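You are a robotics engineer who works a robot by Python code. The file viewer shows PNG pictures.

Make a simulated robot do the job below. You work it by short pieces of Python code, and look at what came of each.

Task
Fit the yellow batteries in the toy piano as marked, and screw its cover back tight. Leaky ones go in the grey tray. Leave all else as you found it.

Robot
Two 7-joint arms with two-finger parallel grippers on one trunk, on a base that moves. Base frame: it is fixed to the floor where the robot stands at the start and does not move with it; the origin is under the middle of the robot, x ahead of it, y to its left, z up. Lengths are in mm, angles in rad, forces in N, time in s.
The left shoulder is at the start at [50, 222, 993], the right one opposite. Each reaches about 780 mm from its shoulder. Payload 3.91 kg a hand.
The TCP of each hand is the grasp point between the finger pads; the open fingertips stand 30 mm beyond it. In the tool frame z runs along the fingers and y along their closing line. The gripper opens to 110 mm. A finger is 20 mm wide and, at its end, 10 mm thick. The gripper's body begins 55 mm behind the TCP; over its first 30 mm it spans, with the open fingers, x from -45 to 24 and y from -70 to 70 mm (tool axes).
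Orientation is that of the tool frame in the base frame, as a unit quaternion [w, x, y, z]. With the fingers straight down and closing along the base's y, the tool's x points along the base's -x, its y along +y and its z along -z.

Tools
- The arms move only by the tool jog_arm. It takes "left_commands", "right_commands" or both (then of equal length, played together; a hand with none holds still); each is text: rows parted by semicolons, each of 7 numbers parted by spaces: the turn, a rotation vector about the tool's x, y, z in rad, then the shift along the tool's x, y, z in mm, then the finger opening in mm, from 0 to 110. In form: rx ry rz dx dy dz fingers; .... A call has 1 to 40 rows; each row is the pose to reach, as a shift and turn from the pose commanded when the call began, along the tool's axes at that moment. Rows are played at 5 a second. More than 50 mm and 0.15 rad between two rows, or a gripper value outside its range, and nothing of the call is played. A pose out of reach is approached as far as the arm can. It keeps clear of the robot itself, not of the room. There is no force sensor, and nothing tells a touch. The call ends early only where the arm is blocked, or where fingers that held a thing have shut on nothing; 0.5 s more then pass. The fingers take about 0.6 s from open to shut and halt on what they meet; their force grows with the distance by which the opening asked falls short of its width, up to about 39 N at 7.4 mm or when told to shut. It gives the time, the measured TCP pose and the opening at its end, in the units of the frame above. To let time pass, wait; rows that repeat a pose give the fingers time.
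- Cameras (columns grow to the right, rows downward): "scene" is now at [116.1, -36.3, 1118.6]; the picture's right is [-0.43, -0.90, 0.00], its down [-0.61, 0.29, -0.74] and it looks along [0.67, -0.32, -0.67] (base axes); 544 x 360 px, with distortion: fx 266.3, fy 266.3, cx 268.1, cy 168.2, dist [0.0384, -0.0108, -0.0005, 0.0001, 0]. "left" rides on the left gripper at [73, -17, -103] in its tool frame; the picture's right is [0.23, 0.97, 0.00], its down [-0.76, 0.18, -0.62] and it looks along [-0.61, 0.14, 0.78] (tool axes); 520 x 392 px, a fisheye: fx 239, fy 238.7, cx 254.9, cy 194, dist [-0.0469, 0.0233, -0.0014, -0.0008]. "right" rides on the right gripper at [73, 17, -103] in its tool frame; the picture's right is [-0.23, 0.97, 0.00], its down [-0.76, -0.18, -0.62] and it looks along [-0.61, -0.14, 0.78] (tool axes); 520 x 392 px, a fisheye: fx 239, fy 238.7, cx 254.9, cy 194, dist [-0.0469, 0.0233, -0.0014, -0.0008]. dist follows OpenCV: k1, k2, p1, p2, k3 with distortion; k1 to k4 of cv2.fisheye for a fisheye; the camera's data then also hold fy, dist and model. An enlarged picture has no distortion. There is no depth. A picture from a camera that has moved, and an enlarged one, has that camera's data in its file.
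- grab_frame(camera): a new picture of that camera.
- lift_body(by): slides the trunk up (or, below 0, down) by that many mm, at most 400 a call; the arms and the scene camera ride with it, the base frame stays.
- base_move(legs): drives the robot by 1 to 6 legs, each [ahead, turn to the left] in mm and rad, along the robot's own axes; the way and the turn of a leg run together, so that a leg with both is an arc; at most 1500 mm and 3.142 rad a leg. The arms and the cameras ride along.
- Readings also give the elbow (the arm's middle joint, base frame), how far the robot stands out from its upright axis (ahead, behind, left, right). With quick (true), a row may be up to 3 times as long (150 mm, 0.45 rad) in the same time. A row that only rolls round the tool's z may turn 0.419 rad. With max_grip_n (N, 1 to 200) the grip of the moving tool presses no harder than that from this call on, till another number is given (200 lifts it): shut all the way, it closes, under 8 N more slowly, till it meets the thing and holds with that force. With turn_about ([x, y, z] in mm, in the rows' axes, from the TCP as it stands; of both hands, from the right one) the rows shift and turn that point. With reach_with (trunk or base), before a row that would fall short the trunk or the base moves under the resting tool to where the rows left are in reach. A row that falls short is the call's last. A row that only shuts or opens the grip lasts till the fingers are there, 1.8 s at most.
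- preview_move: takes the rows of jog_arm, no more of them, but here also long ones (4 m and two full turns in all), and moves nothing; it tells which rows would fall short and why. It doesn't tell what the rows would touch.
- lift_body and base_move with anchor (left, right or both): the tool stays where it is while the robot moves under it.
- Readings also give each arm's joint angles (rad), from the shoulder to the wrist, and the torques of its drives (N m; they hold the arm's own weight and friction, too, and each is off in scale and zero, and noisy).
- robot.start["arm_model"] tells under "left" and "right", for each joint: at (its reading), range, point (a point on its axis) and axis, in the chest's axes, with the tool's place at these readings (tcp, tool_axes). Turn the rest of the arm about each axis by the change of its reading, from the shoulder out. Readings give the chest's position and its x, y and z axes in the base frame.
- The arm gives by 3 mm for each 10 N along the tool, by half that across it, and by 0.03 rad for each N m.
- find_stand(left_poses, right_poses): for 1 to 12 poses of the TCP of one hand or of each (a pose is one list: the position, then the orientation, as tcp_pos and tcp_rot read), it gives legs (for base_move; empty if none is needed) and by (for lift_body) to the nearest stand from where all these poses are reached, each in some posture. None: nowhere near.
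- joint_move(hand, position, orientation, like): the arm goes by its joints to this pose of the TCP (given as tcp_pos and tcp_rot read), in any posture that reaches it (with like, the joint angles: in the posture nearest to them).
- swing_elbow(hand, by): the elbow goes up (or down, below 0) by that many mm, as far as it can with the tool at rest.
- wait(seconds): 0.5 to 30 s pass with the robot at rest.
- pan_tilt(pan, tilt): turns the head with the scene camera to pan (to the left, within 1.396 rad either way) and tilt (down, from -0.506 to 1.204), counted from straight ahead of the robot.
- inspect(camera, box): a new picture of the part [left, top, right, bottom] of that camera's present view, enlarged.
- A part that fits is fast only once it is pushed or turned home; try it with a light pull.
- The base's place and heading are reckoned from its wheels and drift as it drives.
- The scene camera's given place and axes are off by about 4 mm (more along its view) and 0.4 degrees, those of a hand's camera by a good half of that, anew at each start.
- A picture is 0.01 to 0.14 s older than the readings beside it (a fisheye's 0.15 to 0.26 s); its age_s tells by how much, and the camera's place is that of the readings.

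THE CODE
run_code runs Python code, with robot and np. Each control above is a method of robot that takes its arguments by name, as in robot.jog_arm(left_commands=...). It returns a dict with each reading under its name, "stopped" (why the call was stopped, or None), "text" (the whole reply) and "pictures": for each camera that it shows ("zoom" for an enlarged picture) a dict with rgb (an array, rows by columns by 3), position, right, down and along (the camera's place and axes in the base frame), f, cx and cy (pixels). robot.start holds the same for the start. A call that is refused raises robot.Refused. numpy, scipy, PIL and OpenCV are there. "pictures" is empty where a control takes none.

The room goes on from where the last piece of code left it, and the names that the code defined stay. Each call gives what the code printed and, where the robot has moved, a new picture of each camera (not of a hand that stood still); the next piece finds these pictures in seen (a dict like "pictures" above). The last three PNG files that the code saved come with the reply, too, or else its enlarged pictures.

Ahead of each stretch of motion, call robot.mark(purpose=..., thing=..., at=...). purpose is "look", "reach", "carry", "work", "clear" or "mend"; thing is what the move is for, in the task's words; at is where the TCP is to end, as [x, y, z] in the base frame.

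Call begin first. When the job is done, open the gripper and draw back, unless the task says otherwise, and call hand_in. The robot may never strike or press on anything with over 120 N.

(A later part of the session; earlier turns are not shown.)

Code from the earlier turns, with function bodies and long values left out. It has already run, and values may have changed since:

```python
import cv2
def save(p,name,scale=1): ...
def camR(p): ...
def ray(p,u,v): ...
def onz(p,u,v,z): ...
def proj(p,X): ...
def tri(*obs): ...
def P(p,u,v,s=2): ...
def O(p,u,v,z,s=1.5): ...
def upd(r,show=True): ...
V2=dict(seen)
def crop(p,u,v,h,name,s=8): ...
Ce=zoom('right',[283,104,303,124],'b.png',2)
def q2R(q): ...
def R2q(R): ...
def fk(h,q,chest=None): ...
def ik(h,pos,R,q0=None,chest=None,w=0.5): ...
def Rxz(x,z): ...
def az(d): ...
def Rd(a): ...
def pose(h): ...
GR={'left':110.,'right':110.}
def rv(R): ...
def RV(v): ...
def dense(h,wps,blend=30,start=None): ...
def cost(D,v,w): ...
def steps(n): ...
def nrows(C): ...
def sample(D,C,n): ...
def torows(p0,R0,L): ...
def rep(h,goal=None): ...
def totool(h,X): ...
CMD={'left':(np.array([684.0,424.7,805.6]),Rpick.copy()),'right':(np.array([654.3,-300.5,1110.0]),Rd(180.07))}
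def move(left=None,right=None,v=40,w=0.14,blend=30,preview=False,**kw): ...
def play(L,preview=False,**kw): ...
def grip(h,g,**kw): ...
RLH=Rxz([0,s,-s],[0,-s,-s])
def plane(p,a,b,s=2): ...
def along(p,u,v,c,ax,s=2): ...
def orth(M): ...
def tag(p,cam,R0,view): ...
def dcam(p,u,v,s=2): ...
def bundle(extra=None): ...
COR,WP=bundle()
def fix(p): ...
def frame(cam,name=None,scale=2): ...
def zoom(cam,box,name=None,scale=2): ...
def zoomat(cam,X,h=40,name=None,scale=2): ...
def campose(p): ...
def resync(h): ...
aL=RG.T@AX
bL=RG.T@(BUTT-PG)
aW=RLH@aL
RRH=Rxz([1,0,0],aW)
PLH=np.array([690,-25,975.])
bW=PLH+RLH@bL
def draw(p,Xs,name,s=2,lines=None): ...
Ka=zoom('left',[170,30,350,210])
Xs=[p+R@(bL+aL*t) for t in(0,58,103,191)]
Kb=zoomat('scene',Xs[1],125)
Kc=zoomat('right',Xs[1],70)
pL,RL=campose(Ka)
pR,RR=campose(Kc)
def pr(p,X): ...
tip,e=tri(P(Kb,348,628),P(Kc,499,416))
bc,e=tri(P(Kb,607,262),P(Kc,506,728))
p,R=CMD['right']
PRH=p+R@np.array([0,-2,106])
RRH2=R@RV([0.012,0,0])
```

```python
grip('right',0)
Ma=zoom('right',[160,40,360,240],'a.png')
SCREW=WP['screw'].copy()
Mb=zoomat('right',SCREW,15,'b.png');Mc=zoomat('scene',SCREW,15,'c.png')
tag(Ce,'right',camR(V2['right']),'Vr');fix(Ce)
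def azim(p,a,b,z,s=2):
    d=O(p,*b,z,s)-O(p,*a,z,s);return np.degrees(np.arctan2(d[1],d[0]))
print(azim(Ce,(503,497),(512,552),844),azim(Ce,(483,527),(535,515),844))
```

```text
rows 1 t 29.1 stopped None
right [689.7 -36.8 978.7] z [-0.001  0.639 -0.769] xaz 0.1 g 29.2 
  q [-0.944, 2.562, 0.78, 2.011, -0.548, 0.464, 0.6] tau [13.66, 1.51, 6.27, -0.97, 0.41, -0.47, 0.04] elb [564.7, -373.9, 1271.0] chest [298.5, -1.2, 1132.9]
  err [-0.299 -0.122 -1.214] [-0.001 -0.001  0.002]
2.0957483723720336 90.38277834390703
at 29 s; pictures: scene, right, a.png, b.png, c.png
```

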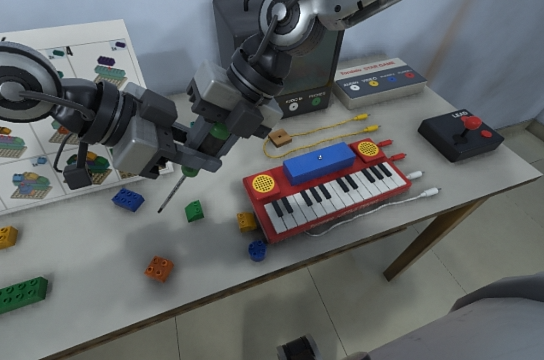

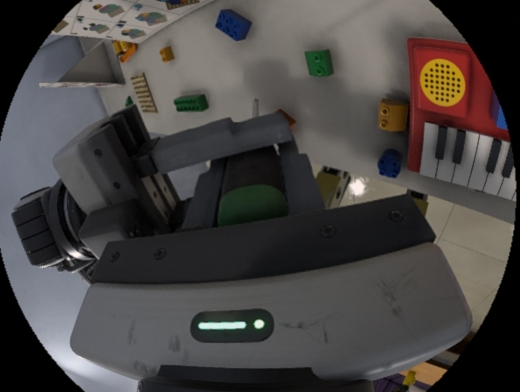

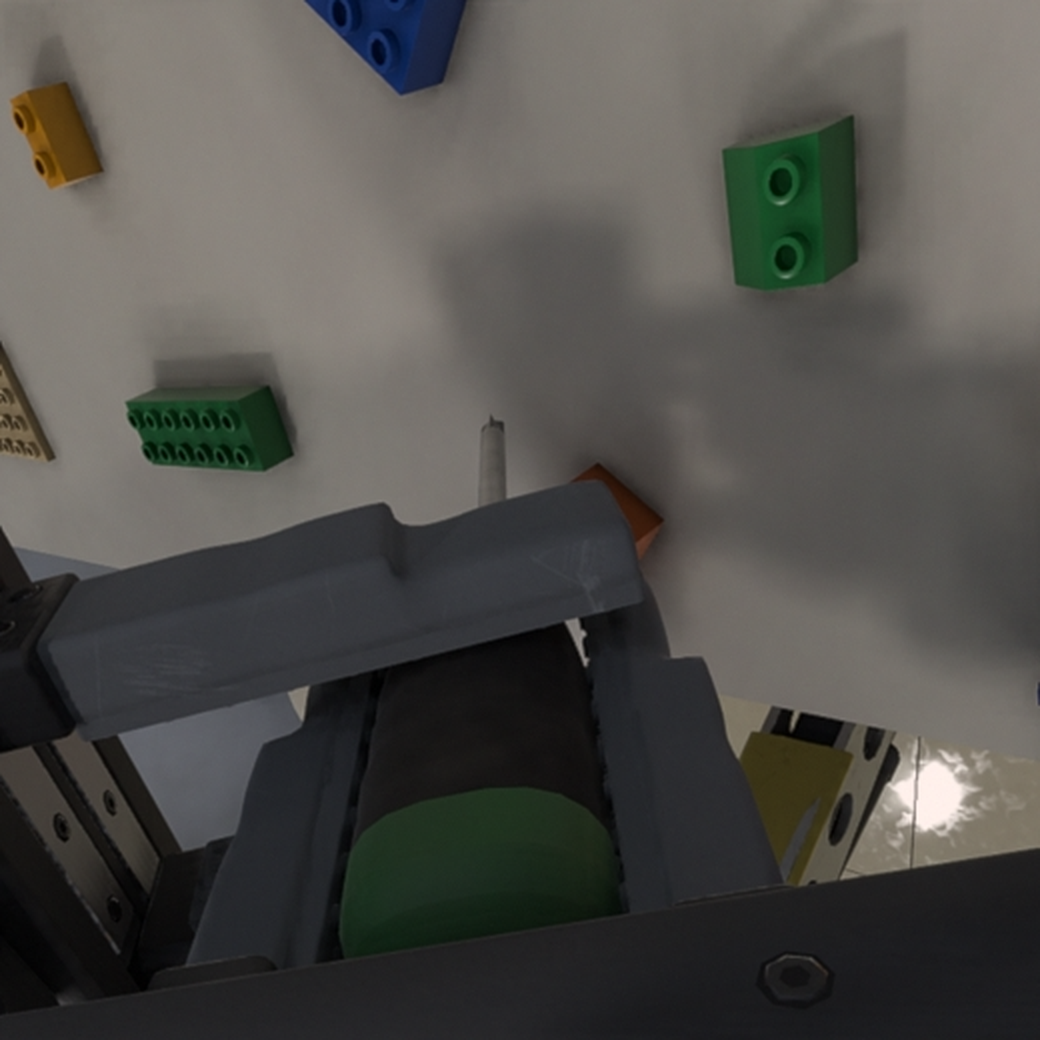

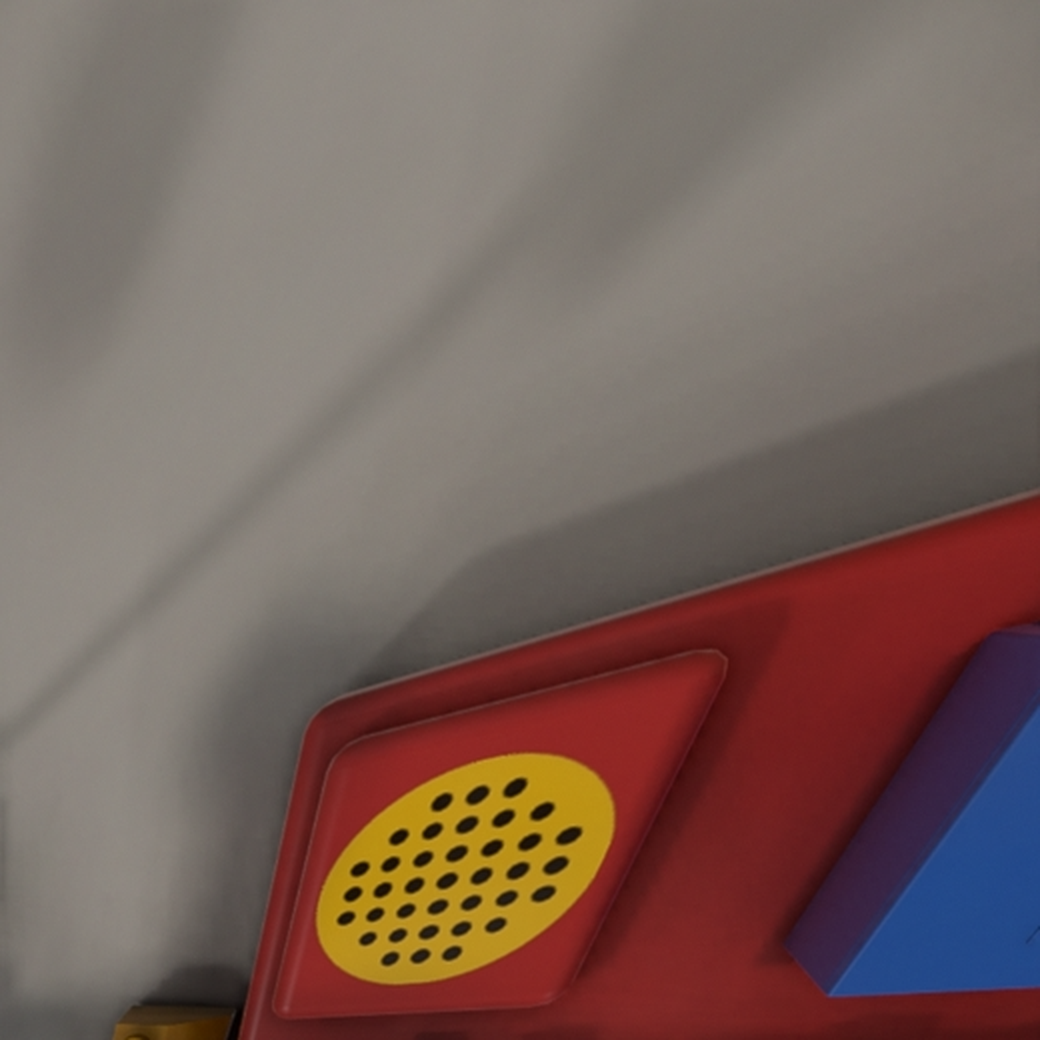

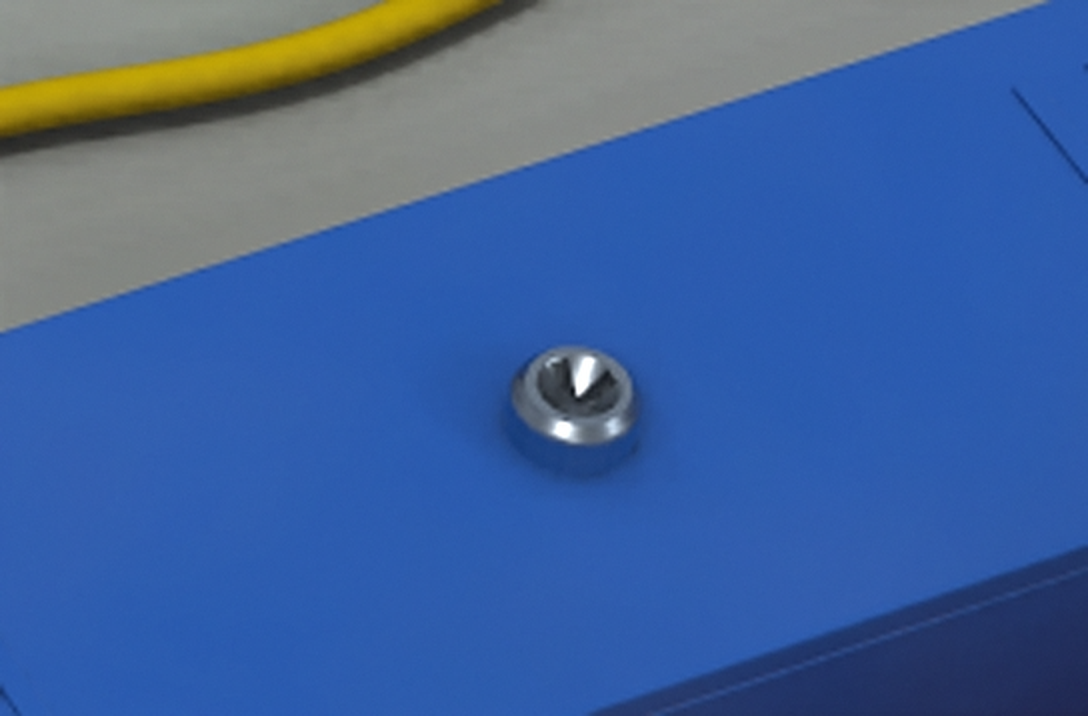

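```python
HAND_L=CMD['left'];HAND_R=CMD['right']
robot.mark(purpose='clear',thing='screwdriver',at=PLH.tolist())
grip('left',66)
goal=np.array([720,-253,1022.])
wr=[(PRH+[0,-65,22],RRH2),(goal,Rd(-88))]
robot.mark(purpose='carry',thing='screwdriver',at=goal.tolist())
move(right=wr,v=30,blend=15)
Na=zoomat('right',SCREW+[0,0,8],20,'a.png');Nb=zoomat('scene',SCREW+[0,0,8],25,'b.png');Nc=zoomat('left',SCREW+[0,0,8],20,'c.png')
```

```text
rows 1 t 29.7 stopped None
left [690.3 -26.3 973.7] z [-0.002 -0.705 -0.709] xaz 89.9 g 66.0 
  q [1.676, 0.621, -1.772, 1.951, -1.25, 0.665, 2.726] tau [12.52, -0.23, 7.04, -0.19, 0.22, -0.63, -0.15] elb [599.4, 379.1, 1152.2] chest [298.5, -1.3, 1132.9]
  err [ 0.3 -1.3 -1.3] [ 0.003  0.001 -0.002]
rows 16 t 33.4 stopped None
right [ 719.7 -251.9 1022.9] z [ 0.003 -0.003 -1.   ] xaz -88.1 g 29.2 
  q [-0.646, 2.407, 0.604, 1.864, -0.995, 1.206, 2.232] tau [12.22, 3.29, 5.0, -1.7, 0.07, -0.05, 0.03] elb [499.5, -414.8, 1306.1] chest [298.5, -1.2, 1132.3]
  err [-0.3  1.1  0.9] [-0.003 -0.003 -0.001]
at 33 s; pictures: scene, right, left, a.png, b.png, c.png
```

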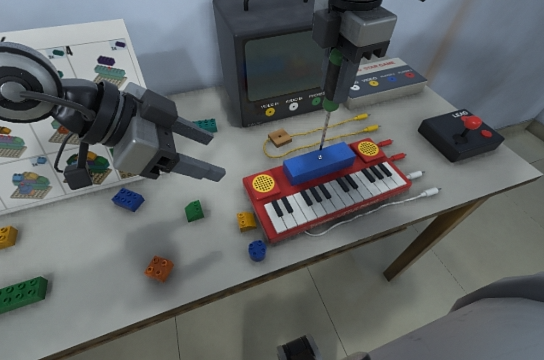

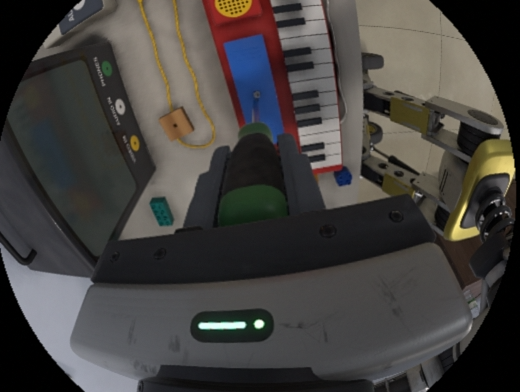

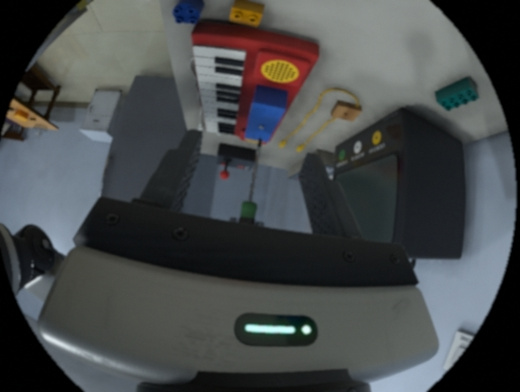

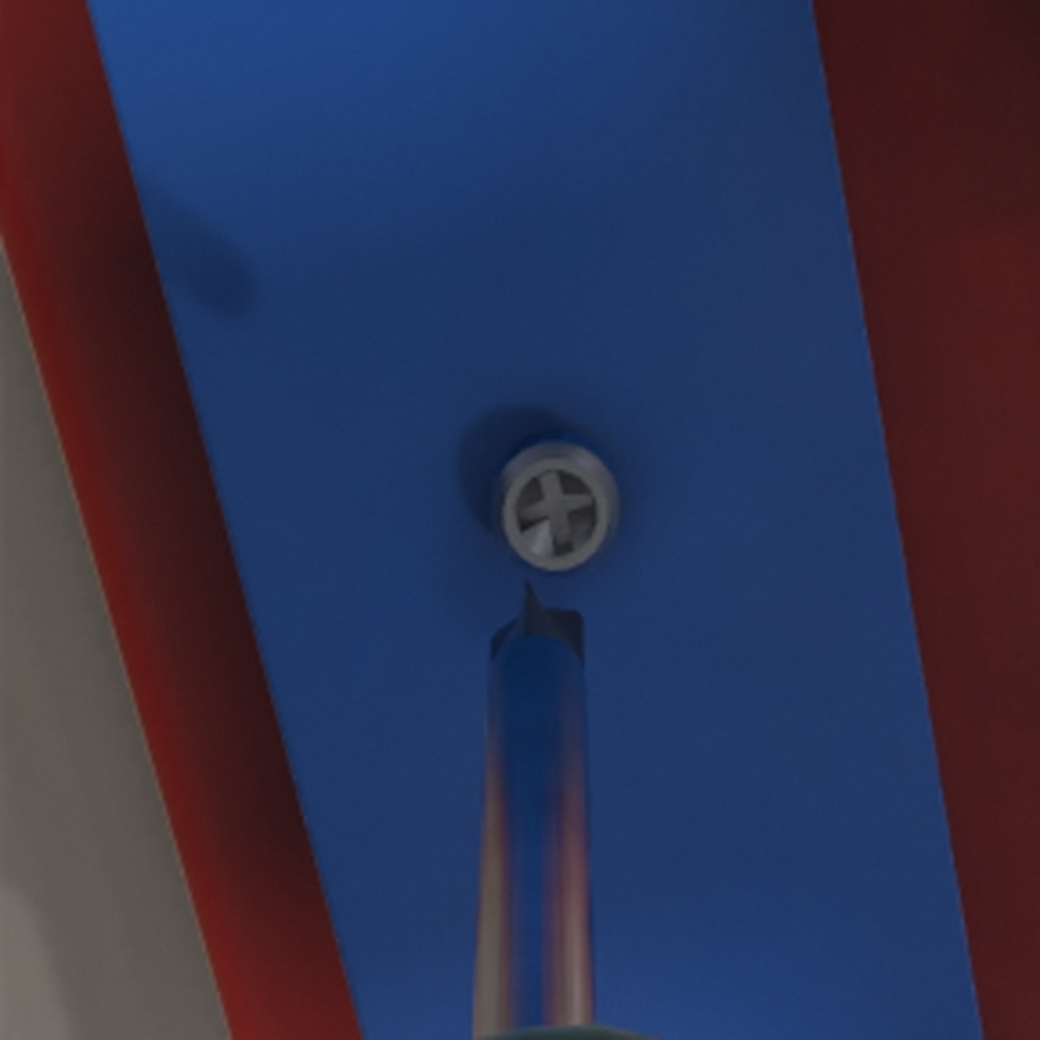

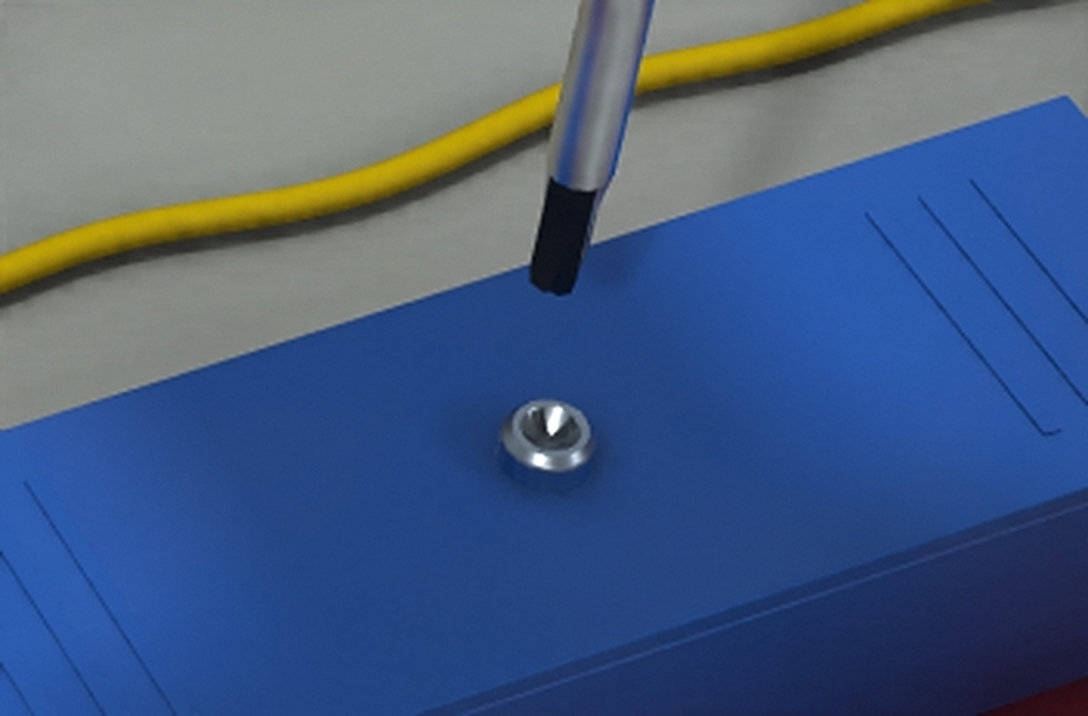

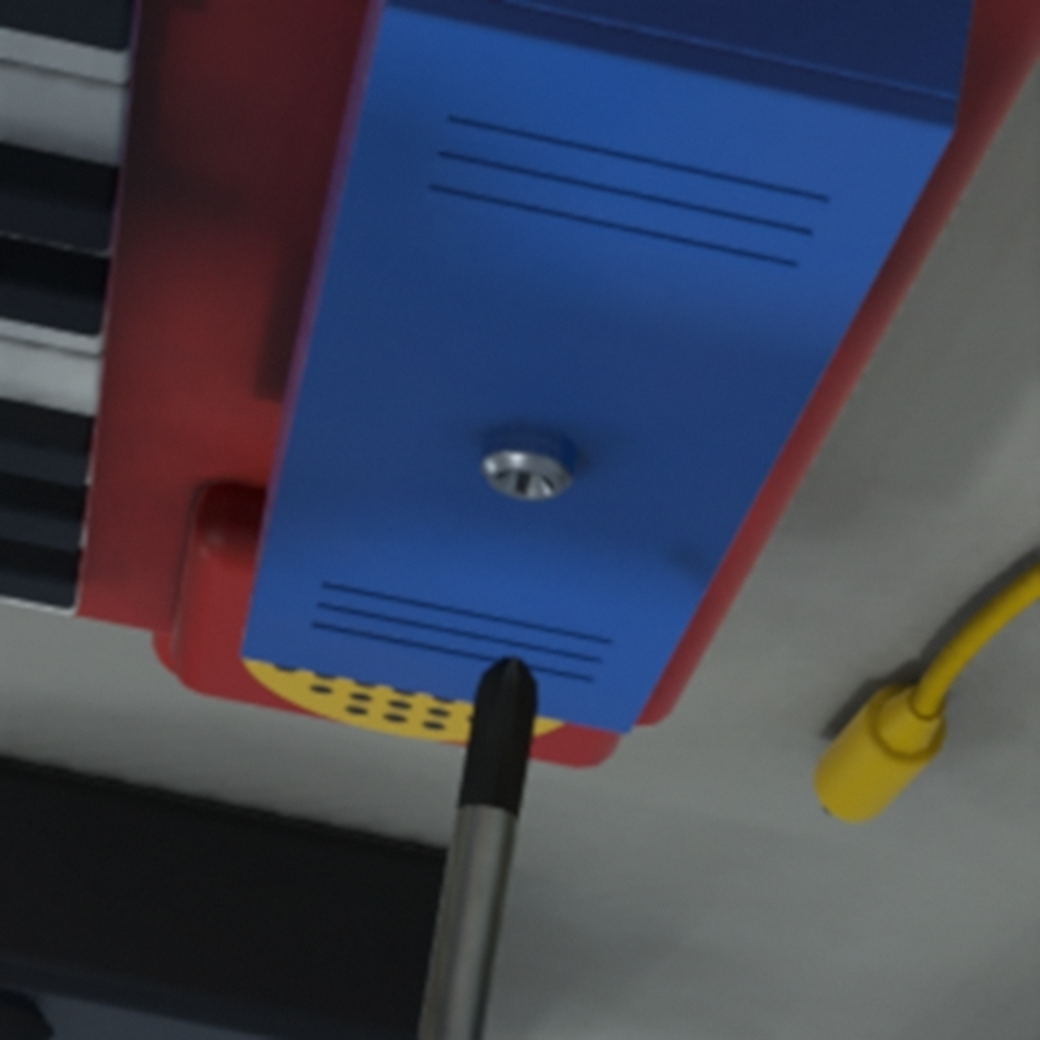

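```python
def align(pics,obs,X=None):
    # shift each camera so that its ray through obs passes exactly through X
    if X is None: X=tri(*[P(p,*o) for p,o in zip(pics,obs)])[0]
    out=[]
    for p,o in zip(pics,obs):
        c,d=ray(*P(p,*o));q=dict(p);q['position']=X-d*((X-c)@d);out.append(q)
    return out,X
print(tri(P(Na,555,513.5),P(Nb,549,426),P(Nc,527,481)))
(a,b,c),SC=align([Na,Nb,Nc],[(555,513.5),(549,426),(527,481)])
B,e=tri(P(a,537,678),P(b,582,167),P(c,487.5,809));print('black',B-SC,e)
T,e=tri(P(b,553,291),P(c,512,659));print('tip',T-SC,e)
pR,RR=campose(Na);print(pR,RR.T@(B-pR),RR.T@(T-pR), CMD['right'][1].T@(B-CMD['right'][0]))
o,d=ray(*P(Na,537,678));o=RR.T@(o-pR);d=RR.T@d;print('own cam',o+d*(146-o[2])/d[2])
o,d=ray(*P(Na,535,1000));o=RR.T@(o-pR);d=RR.T@d;print('own cam',o+d*(0-o[0])/d[0])
print(azim(Na,(547,476),(564,553),844),azim(Na,(519,518),(593,501),844))
Nd=zoomat('scene',SC+[0,0,110],110,'a.png');Ne=zoomat('left',SC+[0,0,80],55,'b.png')
def vline(p,X,name,z0=0,z1=260): draw(p,[],name,lines=[[X+[0,0,z0],X+[0,0,z1]]])
vline(Nd,SC,'a.png');vline(Ne,SC,'b.png')
```

```text
(array([ 718.5  , -252.442,  846.002]), [0.6, 0.19, 0.61])
black [ 1.395  1.143 33.076] [0.27, 0.41, 0.26]
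tip [ 0.885  2.27  18.454] [0.18, 0.18]
[ 718.742 -251.422 1022.093] [ -0.409  -0.683 143.017] [ -1.584  -0.16  157.635] [ -1.703   0.045 142.922]
own cam [ -0.829  -0.259 146.   ]
own cam [ 0.    -0.305 89.668]
92.36852151144774 -178.8293807791758
at 33 s; pictures: a.png, b.png
```

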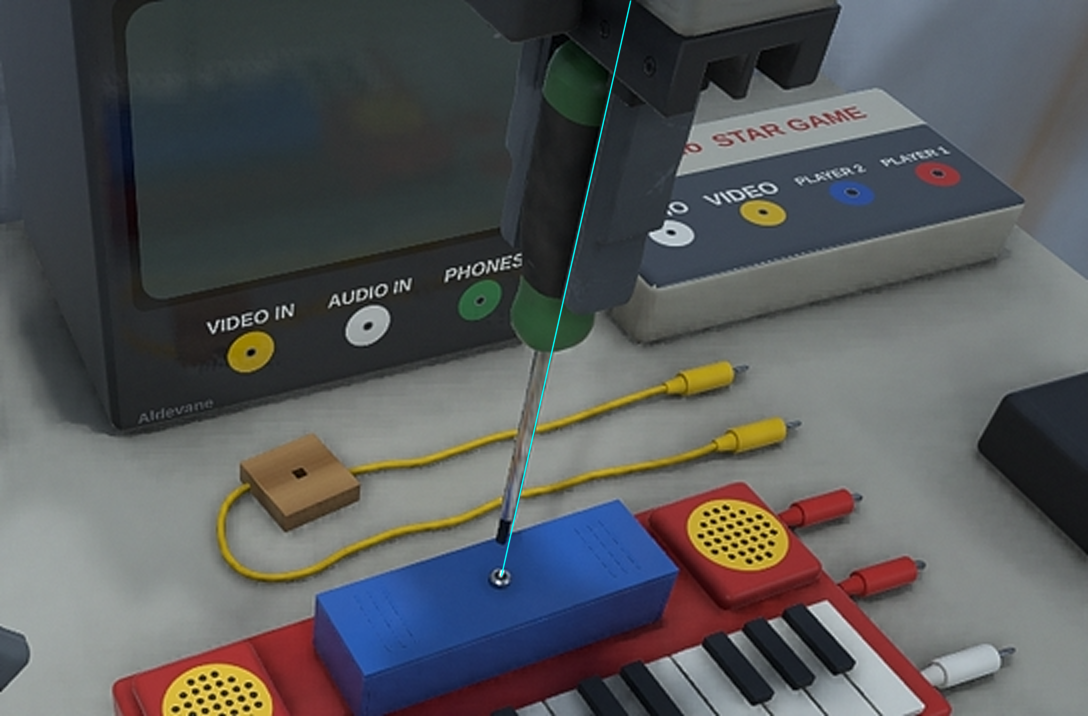

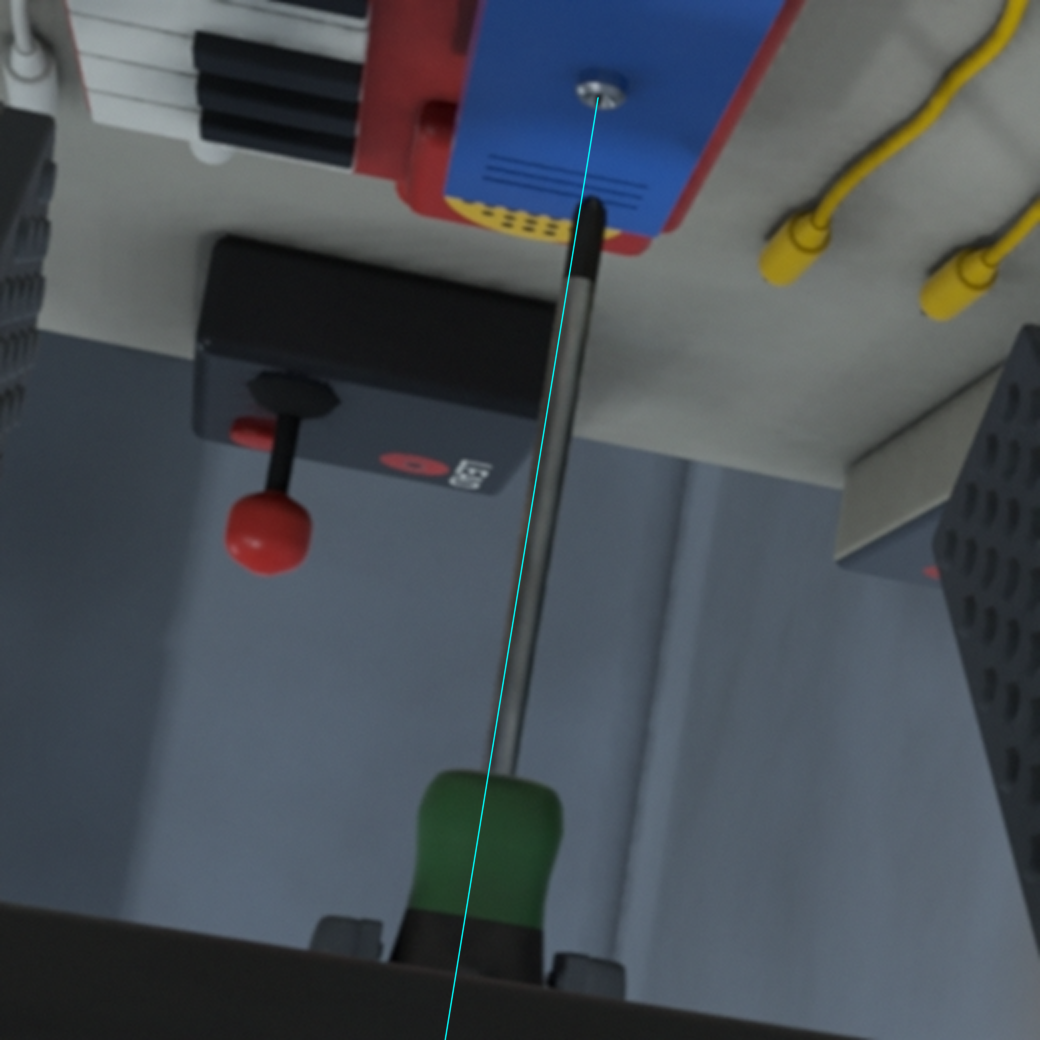

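```python
def look3(X,hs=(20,20,20)):
    return zoomat('right',X,hs[0]),zoomat('scene',X,hs[1]),zoomat('left',X,hs[2])
def strip(pics,X,name='a.png',h=70,s=3,mark=False):
    ims=[];offs=[]
    for p in pics:
        u,v=np.round(proj(p,X)[0]).astype(int);im=np.pad(p['rgb'],((h,h),(h,h),(0,0)))[v:v+2*h,u:u+2*h]
        im=cv2.resize(im,None,fx=s,fy=s,interpolation=cv2.INTER_CUBIC)
        im=(255*(im/255.)**0.7).astype(np.uint8)
        q=dict(p);q['rgb']=im;q['f']=p['f']*s;q['cx']=(p['cx']-(u-h)+.5)*s-.5+2*h*s*len(ims);q['cy']=(p['cy']-(v-h)+.5)*s-.5
        ims.append(im);offs.append(q)
    save(np.hstack(ims),name);return offs
g=CMD['right'][0]+[-1.2,-1.6,-17]
robot.mark(purpose='reach',thing='cover screw',at=(g+[0,0,-7]).tolist())
move(right=[(g,Rd(-88))],v=10)
Q=strip(look3(SC+[0,0,5]),SC+[0,0,5],h=80)
```

```text
rows 2 t 34.3 stopped None
right [ 718.3 -254.  1005.3] z [ 0.003  0.    -1.   ] xaz -87.9 g 29.2 
  q [-0.71, 2.361, 0.644, 1.887, -1.07, 1.201, 2.269] tau [12.16, 3.75, 5.29, -1.76, 0.09, 0.01, -0.04] elb [504.2, -422.4, 1288.8] chest [297.3, -1.2, 1133.1]
  err [-0.5  0.6  0.3] [ 0.    -0.003  0.002]
at 34 s; pictures: scene, right, a.png
```

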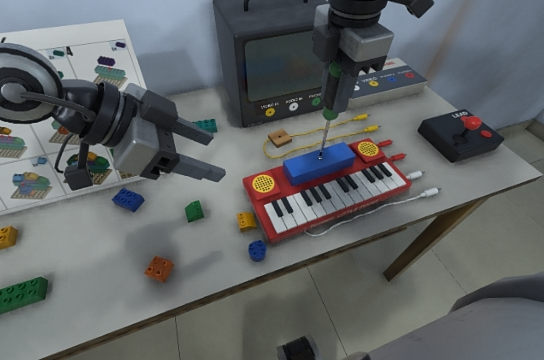

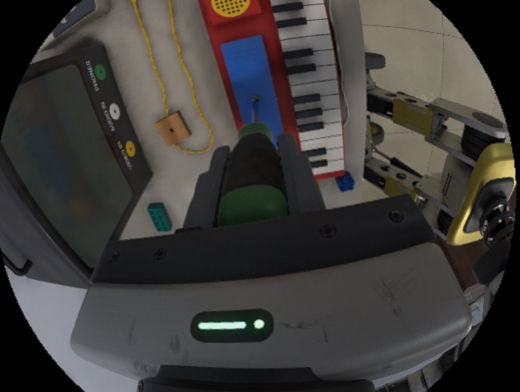

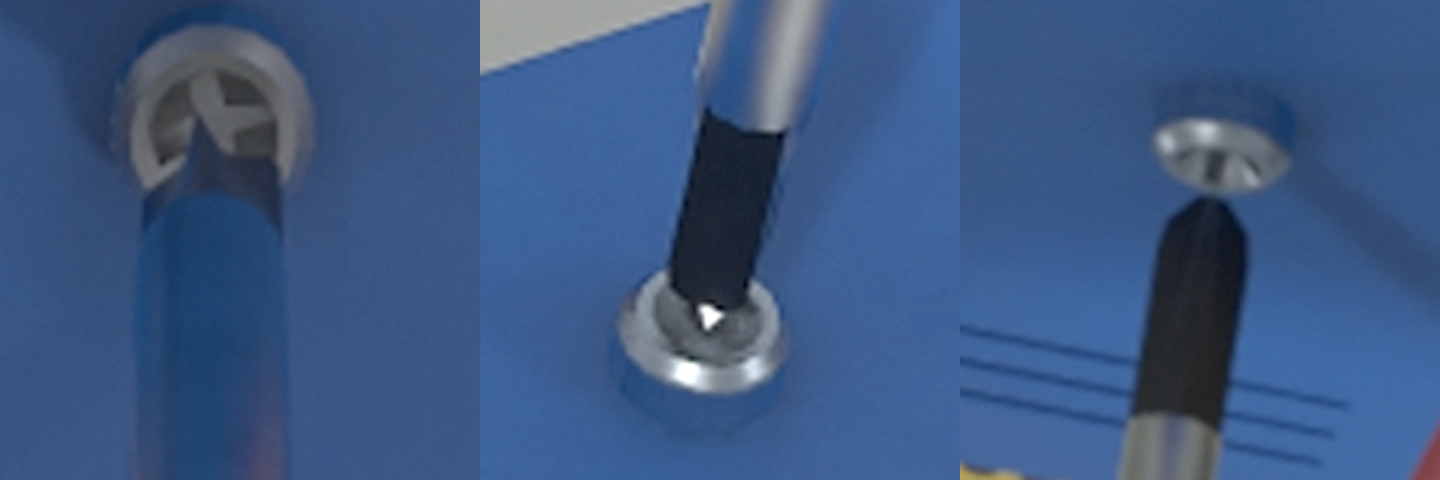

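```python
def offs(Q,scr,blk):
    qs,_=align2(Q,scr);B,e=tri(*[(q,*b) for q,b in zip(qs,blk)]);print('black rel screw',B-SC,e,'tip dz',B[2]-SC[2]-14.6);return B-SC
def align2(pics,obs):
    out=[]
    for p,o in zip(pics,obs):
        c,d=ray(p,*o);q=dict(p);q['position']=SC-d*((SC-c)@d);out.append(q)
    return out,SC
offs(Q,[(212,135),(709,322),(1220,166)],[(211,261),(758,94),(1177,427)])
g=CMD['right'][0]+[0,0,-7.5]
robot.mark(purpose='work',thing='cover screw',at=g.tolist())
move(right=[(g,Rd(-88))],v=4)
Q=strip(look3(SC+[0,0,5]),SC+[0,0,5],h=80)
```

```text
black rel screw [-0.091  0.194 17.465] [0.13, 0.27, 0.21] tip dz 2.865168017415863
rows 2 t 35.0 stopped None
right [ 719.3 -254.9 1001.5] z [ 0.004 -0.001 -1.   ] xaz -87.9 g 29.2 
  q [-0.719, 2.367, 0.639, 1.885, -1.075, 1.19, 2.271] tau [8.74, 3.94, 3.68, -1.19, -0.09, -0.31, 0.01] elb [506.0, -423.5, 1290.8] chest [296.8, -0.9, 1133.3]
  err [ 0.5 -0.3  4. ] [-0.001 -0.004  0.002]
at 35 s; pictures: scene, right, a.png
```

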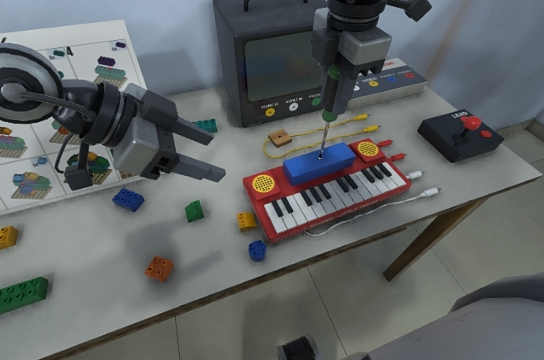

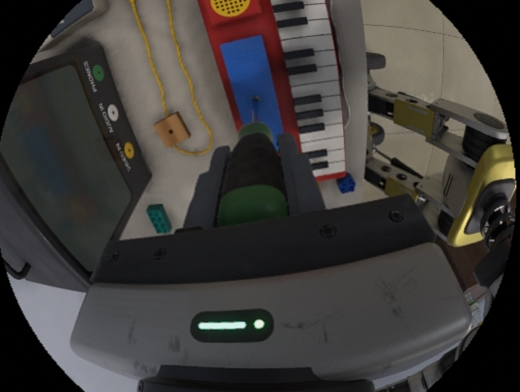

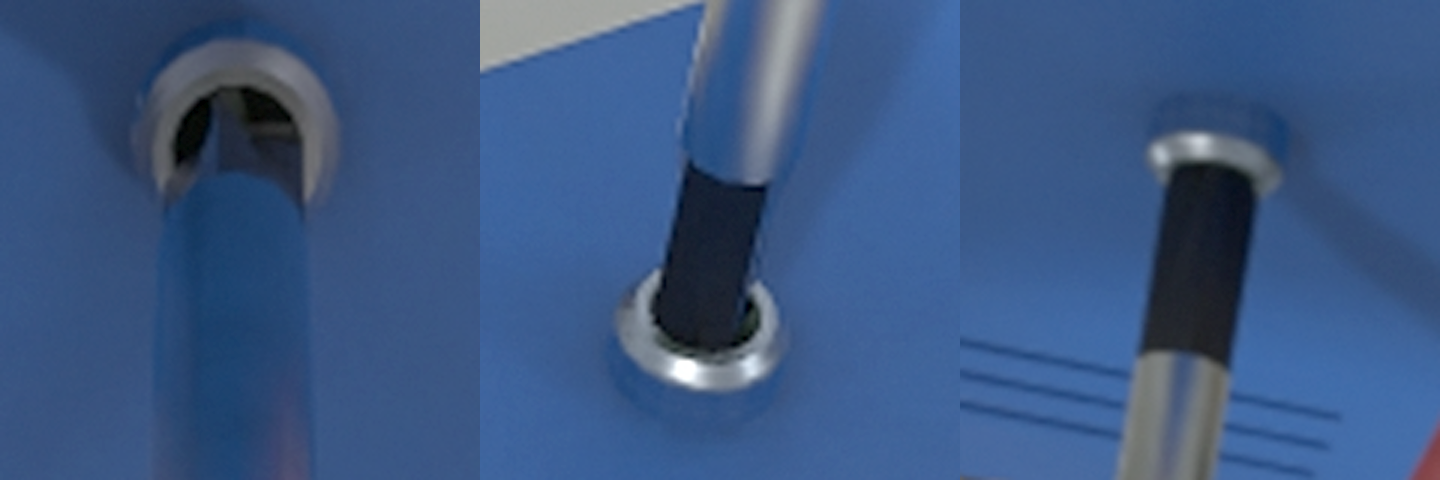

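```python
def roll(h,deg,w=0.36,dz=0,**kw):
    # deg>0: anticlockwise seen from above
    a=np.radians(deg);n=nrows([abs(a)/w]);t=np.cumsum(steps(n));t/=t[-1];p,R=CMD[h]
    return play({h:[(p+np.array([0,0,dz*x]),R@RV([0,0,-a*x]),GR[h]) for x in t]},**kw)
SEAT0=CMD['right']
REF0=zoomat('scene',SC,60)
LREF0=zoomat('left',SC+[0,0,5],20)
roll('right',90,w=0.25)
Q=strip(look3(SC+[0,0,5]),SC+[0,0,5],h=80)
```

```text
rows 8 t 37.2 stopped None
right [ 719.  -255.2 1000.8] z [ 0.006  0.004 -1.   ] xaz 2.1 g 29.2 
  q [-0.836, 2.267, 0.82, 1.887, -1.18, 1.306, 0.75] tau [8.57, 3.5, 4.25, -0.86, 0.17, 0.11, -0.02] elb [510.7, -441.4, 1260.8] chest [297.6, -0.1, 1130.6]
  err [ 0.2 -0.6  3.3] [ 0.004 -0.006  0.001]
at 37 s; pictures: scene, right, a.png
```

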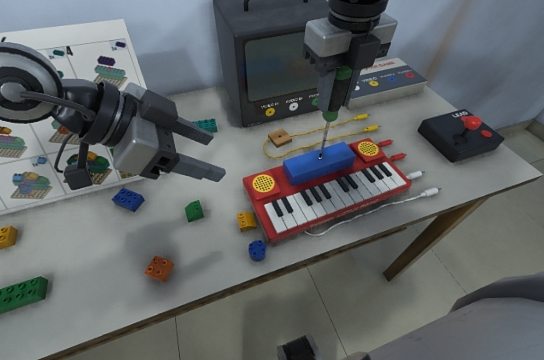

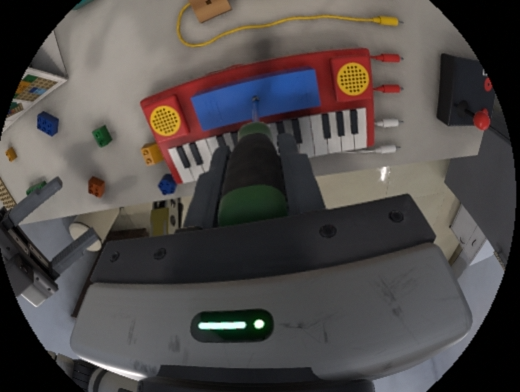

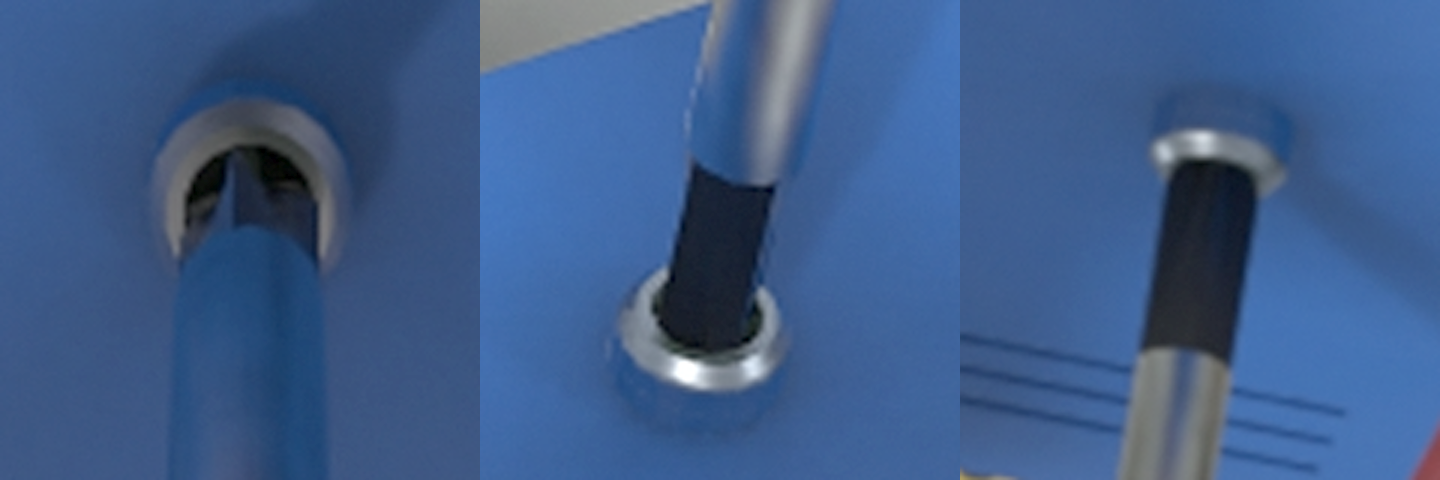

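```python
def gray(p): return cv2.GaussianBlur(cv2.cvtColor(p['rgb'],cv2.COLOR_RGB2GRAY).astype(np.float32),(0,0),0.7)
def track(a,b,box,ch=None,sr=30):
    l,t,r_,bt=[int(x) for x in box]
    A=gray(a) if ch is None else a['rgb'][:,:,ch].astype(np.float32);Bm=gray(b) if ch is None else b['rgb'][:,:,ch].astype(np.float32)
    l0=max(l-sr,0);t0=max(t-sr,0)
    m=cv2.matchTemplate(Bm[t0:bt+sr,l0:r_+sr],A[t:bt,l:r_],cv2.TM_CCOEFF_NORMED);_,sc,_,(x,y)=cv2.minMaxLoc(m)
    x=min(max(x,1),m.shape[1]-2);y=min(max(y,1),m.shape[0]-2)
    gx=(m[y,x+1]-m[y,x-1])/2;gy=(m[y+1,x]-m[y-1,x])/2;hxy=(m[y+1,x+1]-m[y+1,x-1]-m[y-1,x+1]+m[y-1,x-1])/4
    Hh=np.array([[m[y,x+1]-2*m[y,x]+m[y,x-1],hxy],[hxy,m[y+1,x]-2*m[y,x]+m[y-1,x]]]);d=-np.linalg.solve(Hh,[gx,gy])
    return np.array([x+l0-l,y+t0-t])+d,sc
def rise(ref=None):
    ref=ref or LREF0;b=zoomat('left',SC+[0,0,5],20)
    g=[track(ref,b,bx)[0] for bx in[(205,50,250,105),(380,90,425,140),(148,284,190,322),(280,312,315,348)]]
    hd,sc=track(ref,b,(234,214,294,233),0,45)
    d=hd-(0.43*(g[0]+g[1])/2+0.57*(g[2]+g[3])/2);up=(proj(ref,SC+[0,0,1])-proj(ref,SC))[0]
    print('grooves',np.round(g,1).tolist(),'head',hd,round(sc,2),'rise mm %.2f side %.2f'%(d@up/(up@up),(d[0]*up[1]-d[1]*up[0])/(up@up)))
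rise()
roll('right',180,w=0.33)
rise()
Q=strip(look3(SC+[0,0,5]),SC+[0,0,5],h=80)
```

```text
grooves [[5.2, -17.8], [0.7, -0.3], [0.3, -0.4], [1.3, -0.3]] head [-0.13  -0.413] 0.88 rise mm 0.79 side -0.26
rows 12 t 39.9 stopped None
right [ 718.5 -254.2 1000.3] z [-0.     0.002 -1.   ] xaz -177.8 g 29.2 
  q [-0.885, 2.246, 0.887, 1.883, -1.208, 1.346, -2.377] tau [8.61, 3.44, 3.95, -1.11, -0.13, 0.14, -0.05] elb [509.9, -448.1, 1251.0] chest [297.6, 0.1, 1131.1]
  err [-0.3  0.4  2.8] [0.002 0.    0.003]
grooves [[5.9, -18.1], [0.4, -0.9], [0.0, -0.9], [0.5, -0.9]] head [-0.61  -2.838] 0.86 rise mm 0.41 side -0.36
at 40 s; pictures: scene, right, a.png
```

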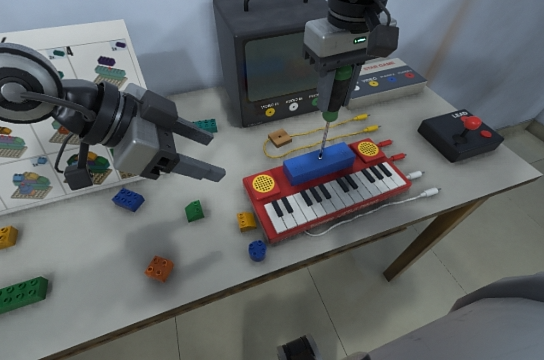

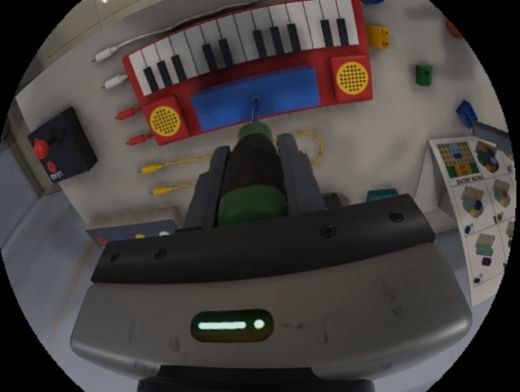

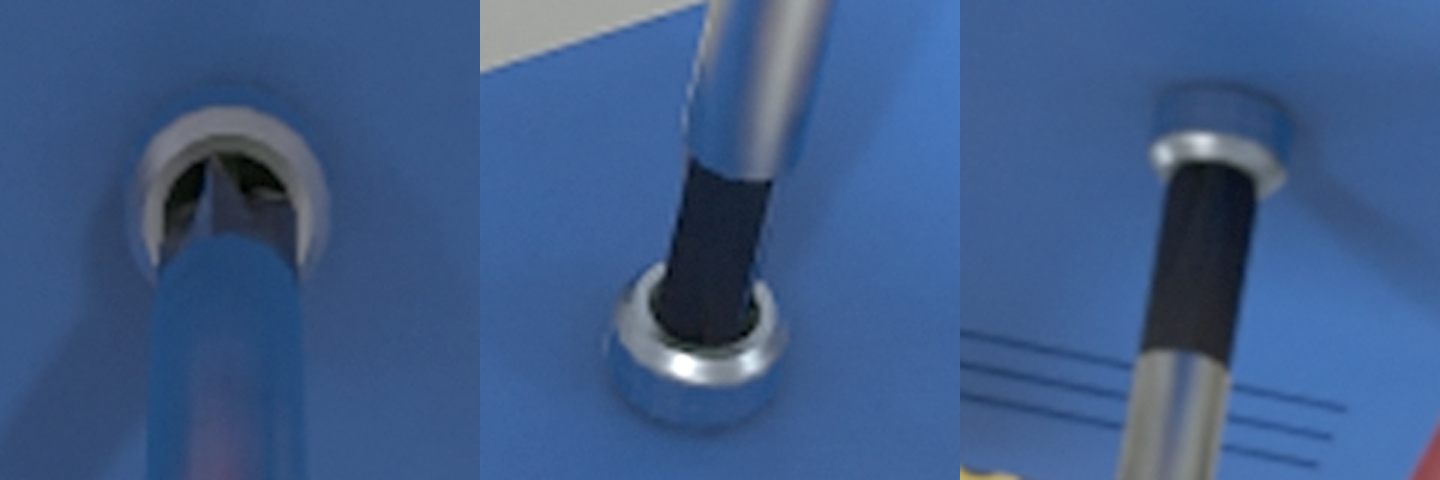

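```python
save(LREF0,'a.png',2); b=zoomat('left',SC+[0,0,5],20,'b.png')
for p_ in (LREF0,b): print(p_['f'],p_['cx'],p_['cy'],p_['R0'].T@p_['raw'][1][:,2])
print(proj(frame('left'),SC+[0,0,5]))
```

```text
1939.8 216.0 801.5 [-0. -0.  1.]
1939.8 216.0 801.5 [ 0. -0.  1.]
[[260.903 130.672]]
at 40 s; pictures: a.png, b.png
```

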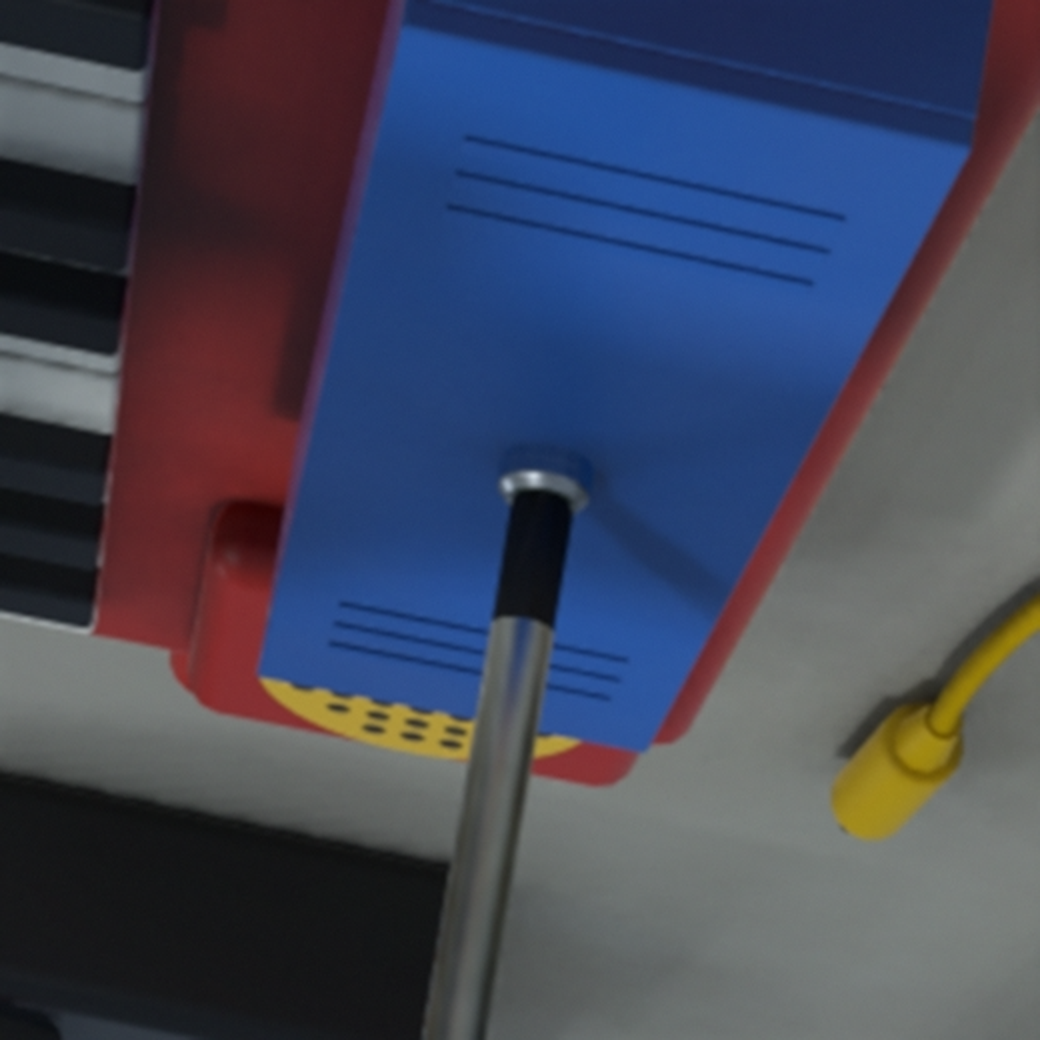

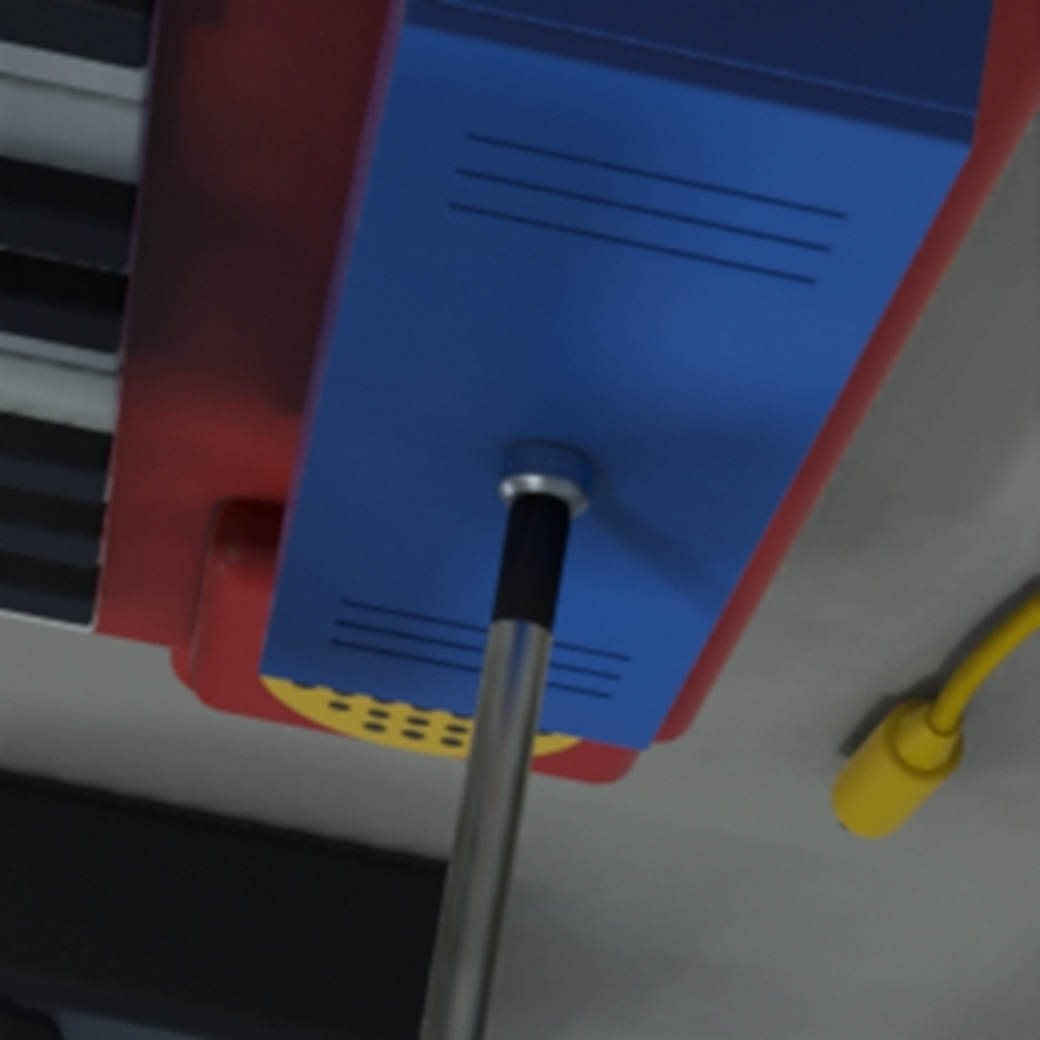

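```python
def rise(ref=None):
    ref=ref or LREF0;b=zoom('left',[240,110,280,150])
    g=[track(ref,b,bx,sr=8)[0] for bx in[(215,60,255,112),(390,98,432,150),(158,295,195,330),(285,322,322,356)]]
    hd,sc=track(ref,b,(246,228,298,249),0,45)
    d=hd-(0.43*(g[0]+g[1])/2+0.57*(g[2]+g[3])/2);up=(proj(ref,SC+[0,0,1])-proj(ref,SC))[0]
    print('grooves',np.round(g,1).tolist(),'head',hd,round(sc,2),'rise mm %.2f side %.2f'%(d@up/(up@up),(d[0]*up[1]-d[1]*up[0])/(up@up)));return d@up/(up@up)
def zrows(h,seq,**kw):
    # seq of (anticlockwise angle, world shift) from the present commanded pose
    p,R=CMD[h]
    txt='; '.join('0 0 %.5f %.3f %.3f %.3f %.1f'%(-a,*(R.T@np.array(d,float)),GR[h]) for a,d in seq)
    r=robot.jog_arm(**{h+'_commands':txt},**kw);upd(r,False);CMD[h]=(p+np.array(seq[-1][1],float),R@RV([0,0,-seq[-1][0]]))
    print('rows',len(seq),'t',r['time_s'],'stopped',r['stopped']);rep(h,CMD[h])
    if r['stopped']: print(r['text']);raise RuntimeError('stopped')
def ramp(a,w):
    n=nrows([abs(a)/w]);t=np.cumsum(steps(n));return a*t/t[-1]
def roll(h,deg,w=0.38): zrows(h,[(a,[0,0,0]) for a in ramp(np.radians(deg),w)])
def reseat(deg,dz=0,up=9,dxy=(0,0)):
    a=np.radians(deg)
    zrows('right',[(0,[0,0,up*.55]),(0,[0,0,up])]+[(x,[0,0,up]) for x in ramp(a,.41)]+[(a,[*dxy,dz+up*.7]),(a,[*dxy,dz+up*.35]),(a,[*dxy,dz])])
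rise()
robot.mark(purpose='work',thing='cover screw',at=(CMD['right'][0]+[0,0,.5]).tolist())
reseat(-270,0.5)
rise()
Q=strip(look3(SC+[0,0,5]),SC+[0,0,5],h=80)
```

```text
grooves [[1.4, -0.7], [0.5, -0.8], [0.2, -0.9], [0.6, -0.9]] head [0.064 1.758] 0.99 rise mm 0.53 side -0.03
rows 18 t 43.7 stopped None
right [ 718.7 -254.6 1000.3] z [ 0. -0. -1.] xaz -88.1 g 29.2 
  q [-0.689, 2.391, 0.593, 1.883, -1.038, 1.164, 2.246] tau [9.06, 3.07, 2.82, -0.9, -0.23, -0.13, 0.04] elb [504.7, -419.9, 1295.4] chest [297.4, 0.0, 1130.8]
  err [-0.1  0.   2.3] [ 0.     0.    -0.001]
grooves [[0.3, -0.3], [0.3, -0.3], [0.5, -0.3], [0.5, -0.3]] head [-0.664  2.14 ] 1.0 rise mm 0.51 side -0.13
at 44 s; pictures: scene, right, a.png
```

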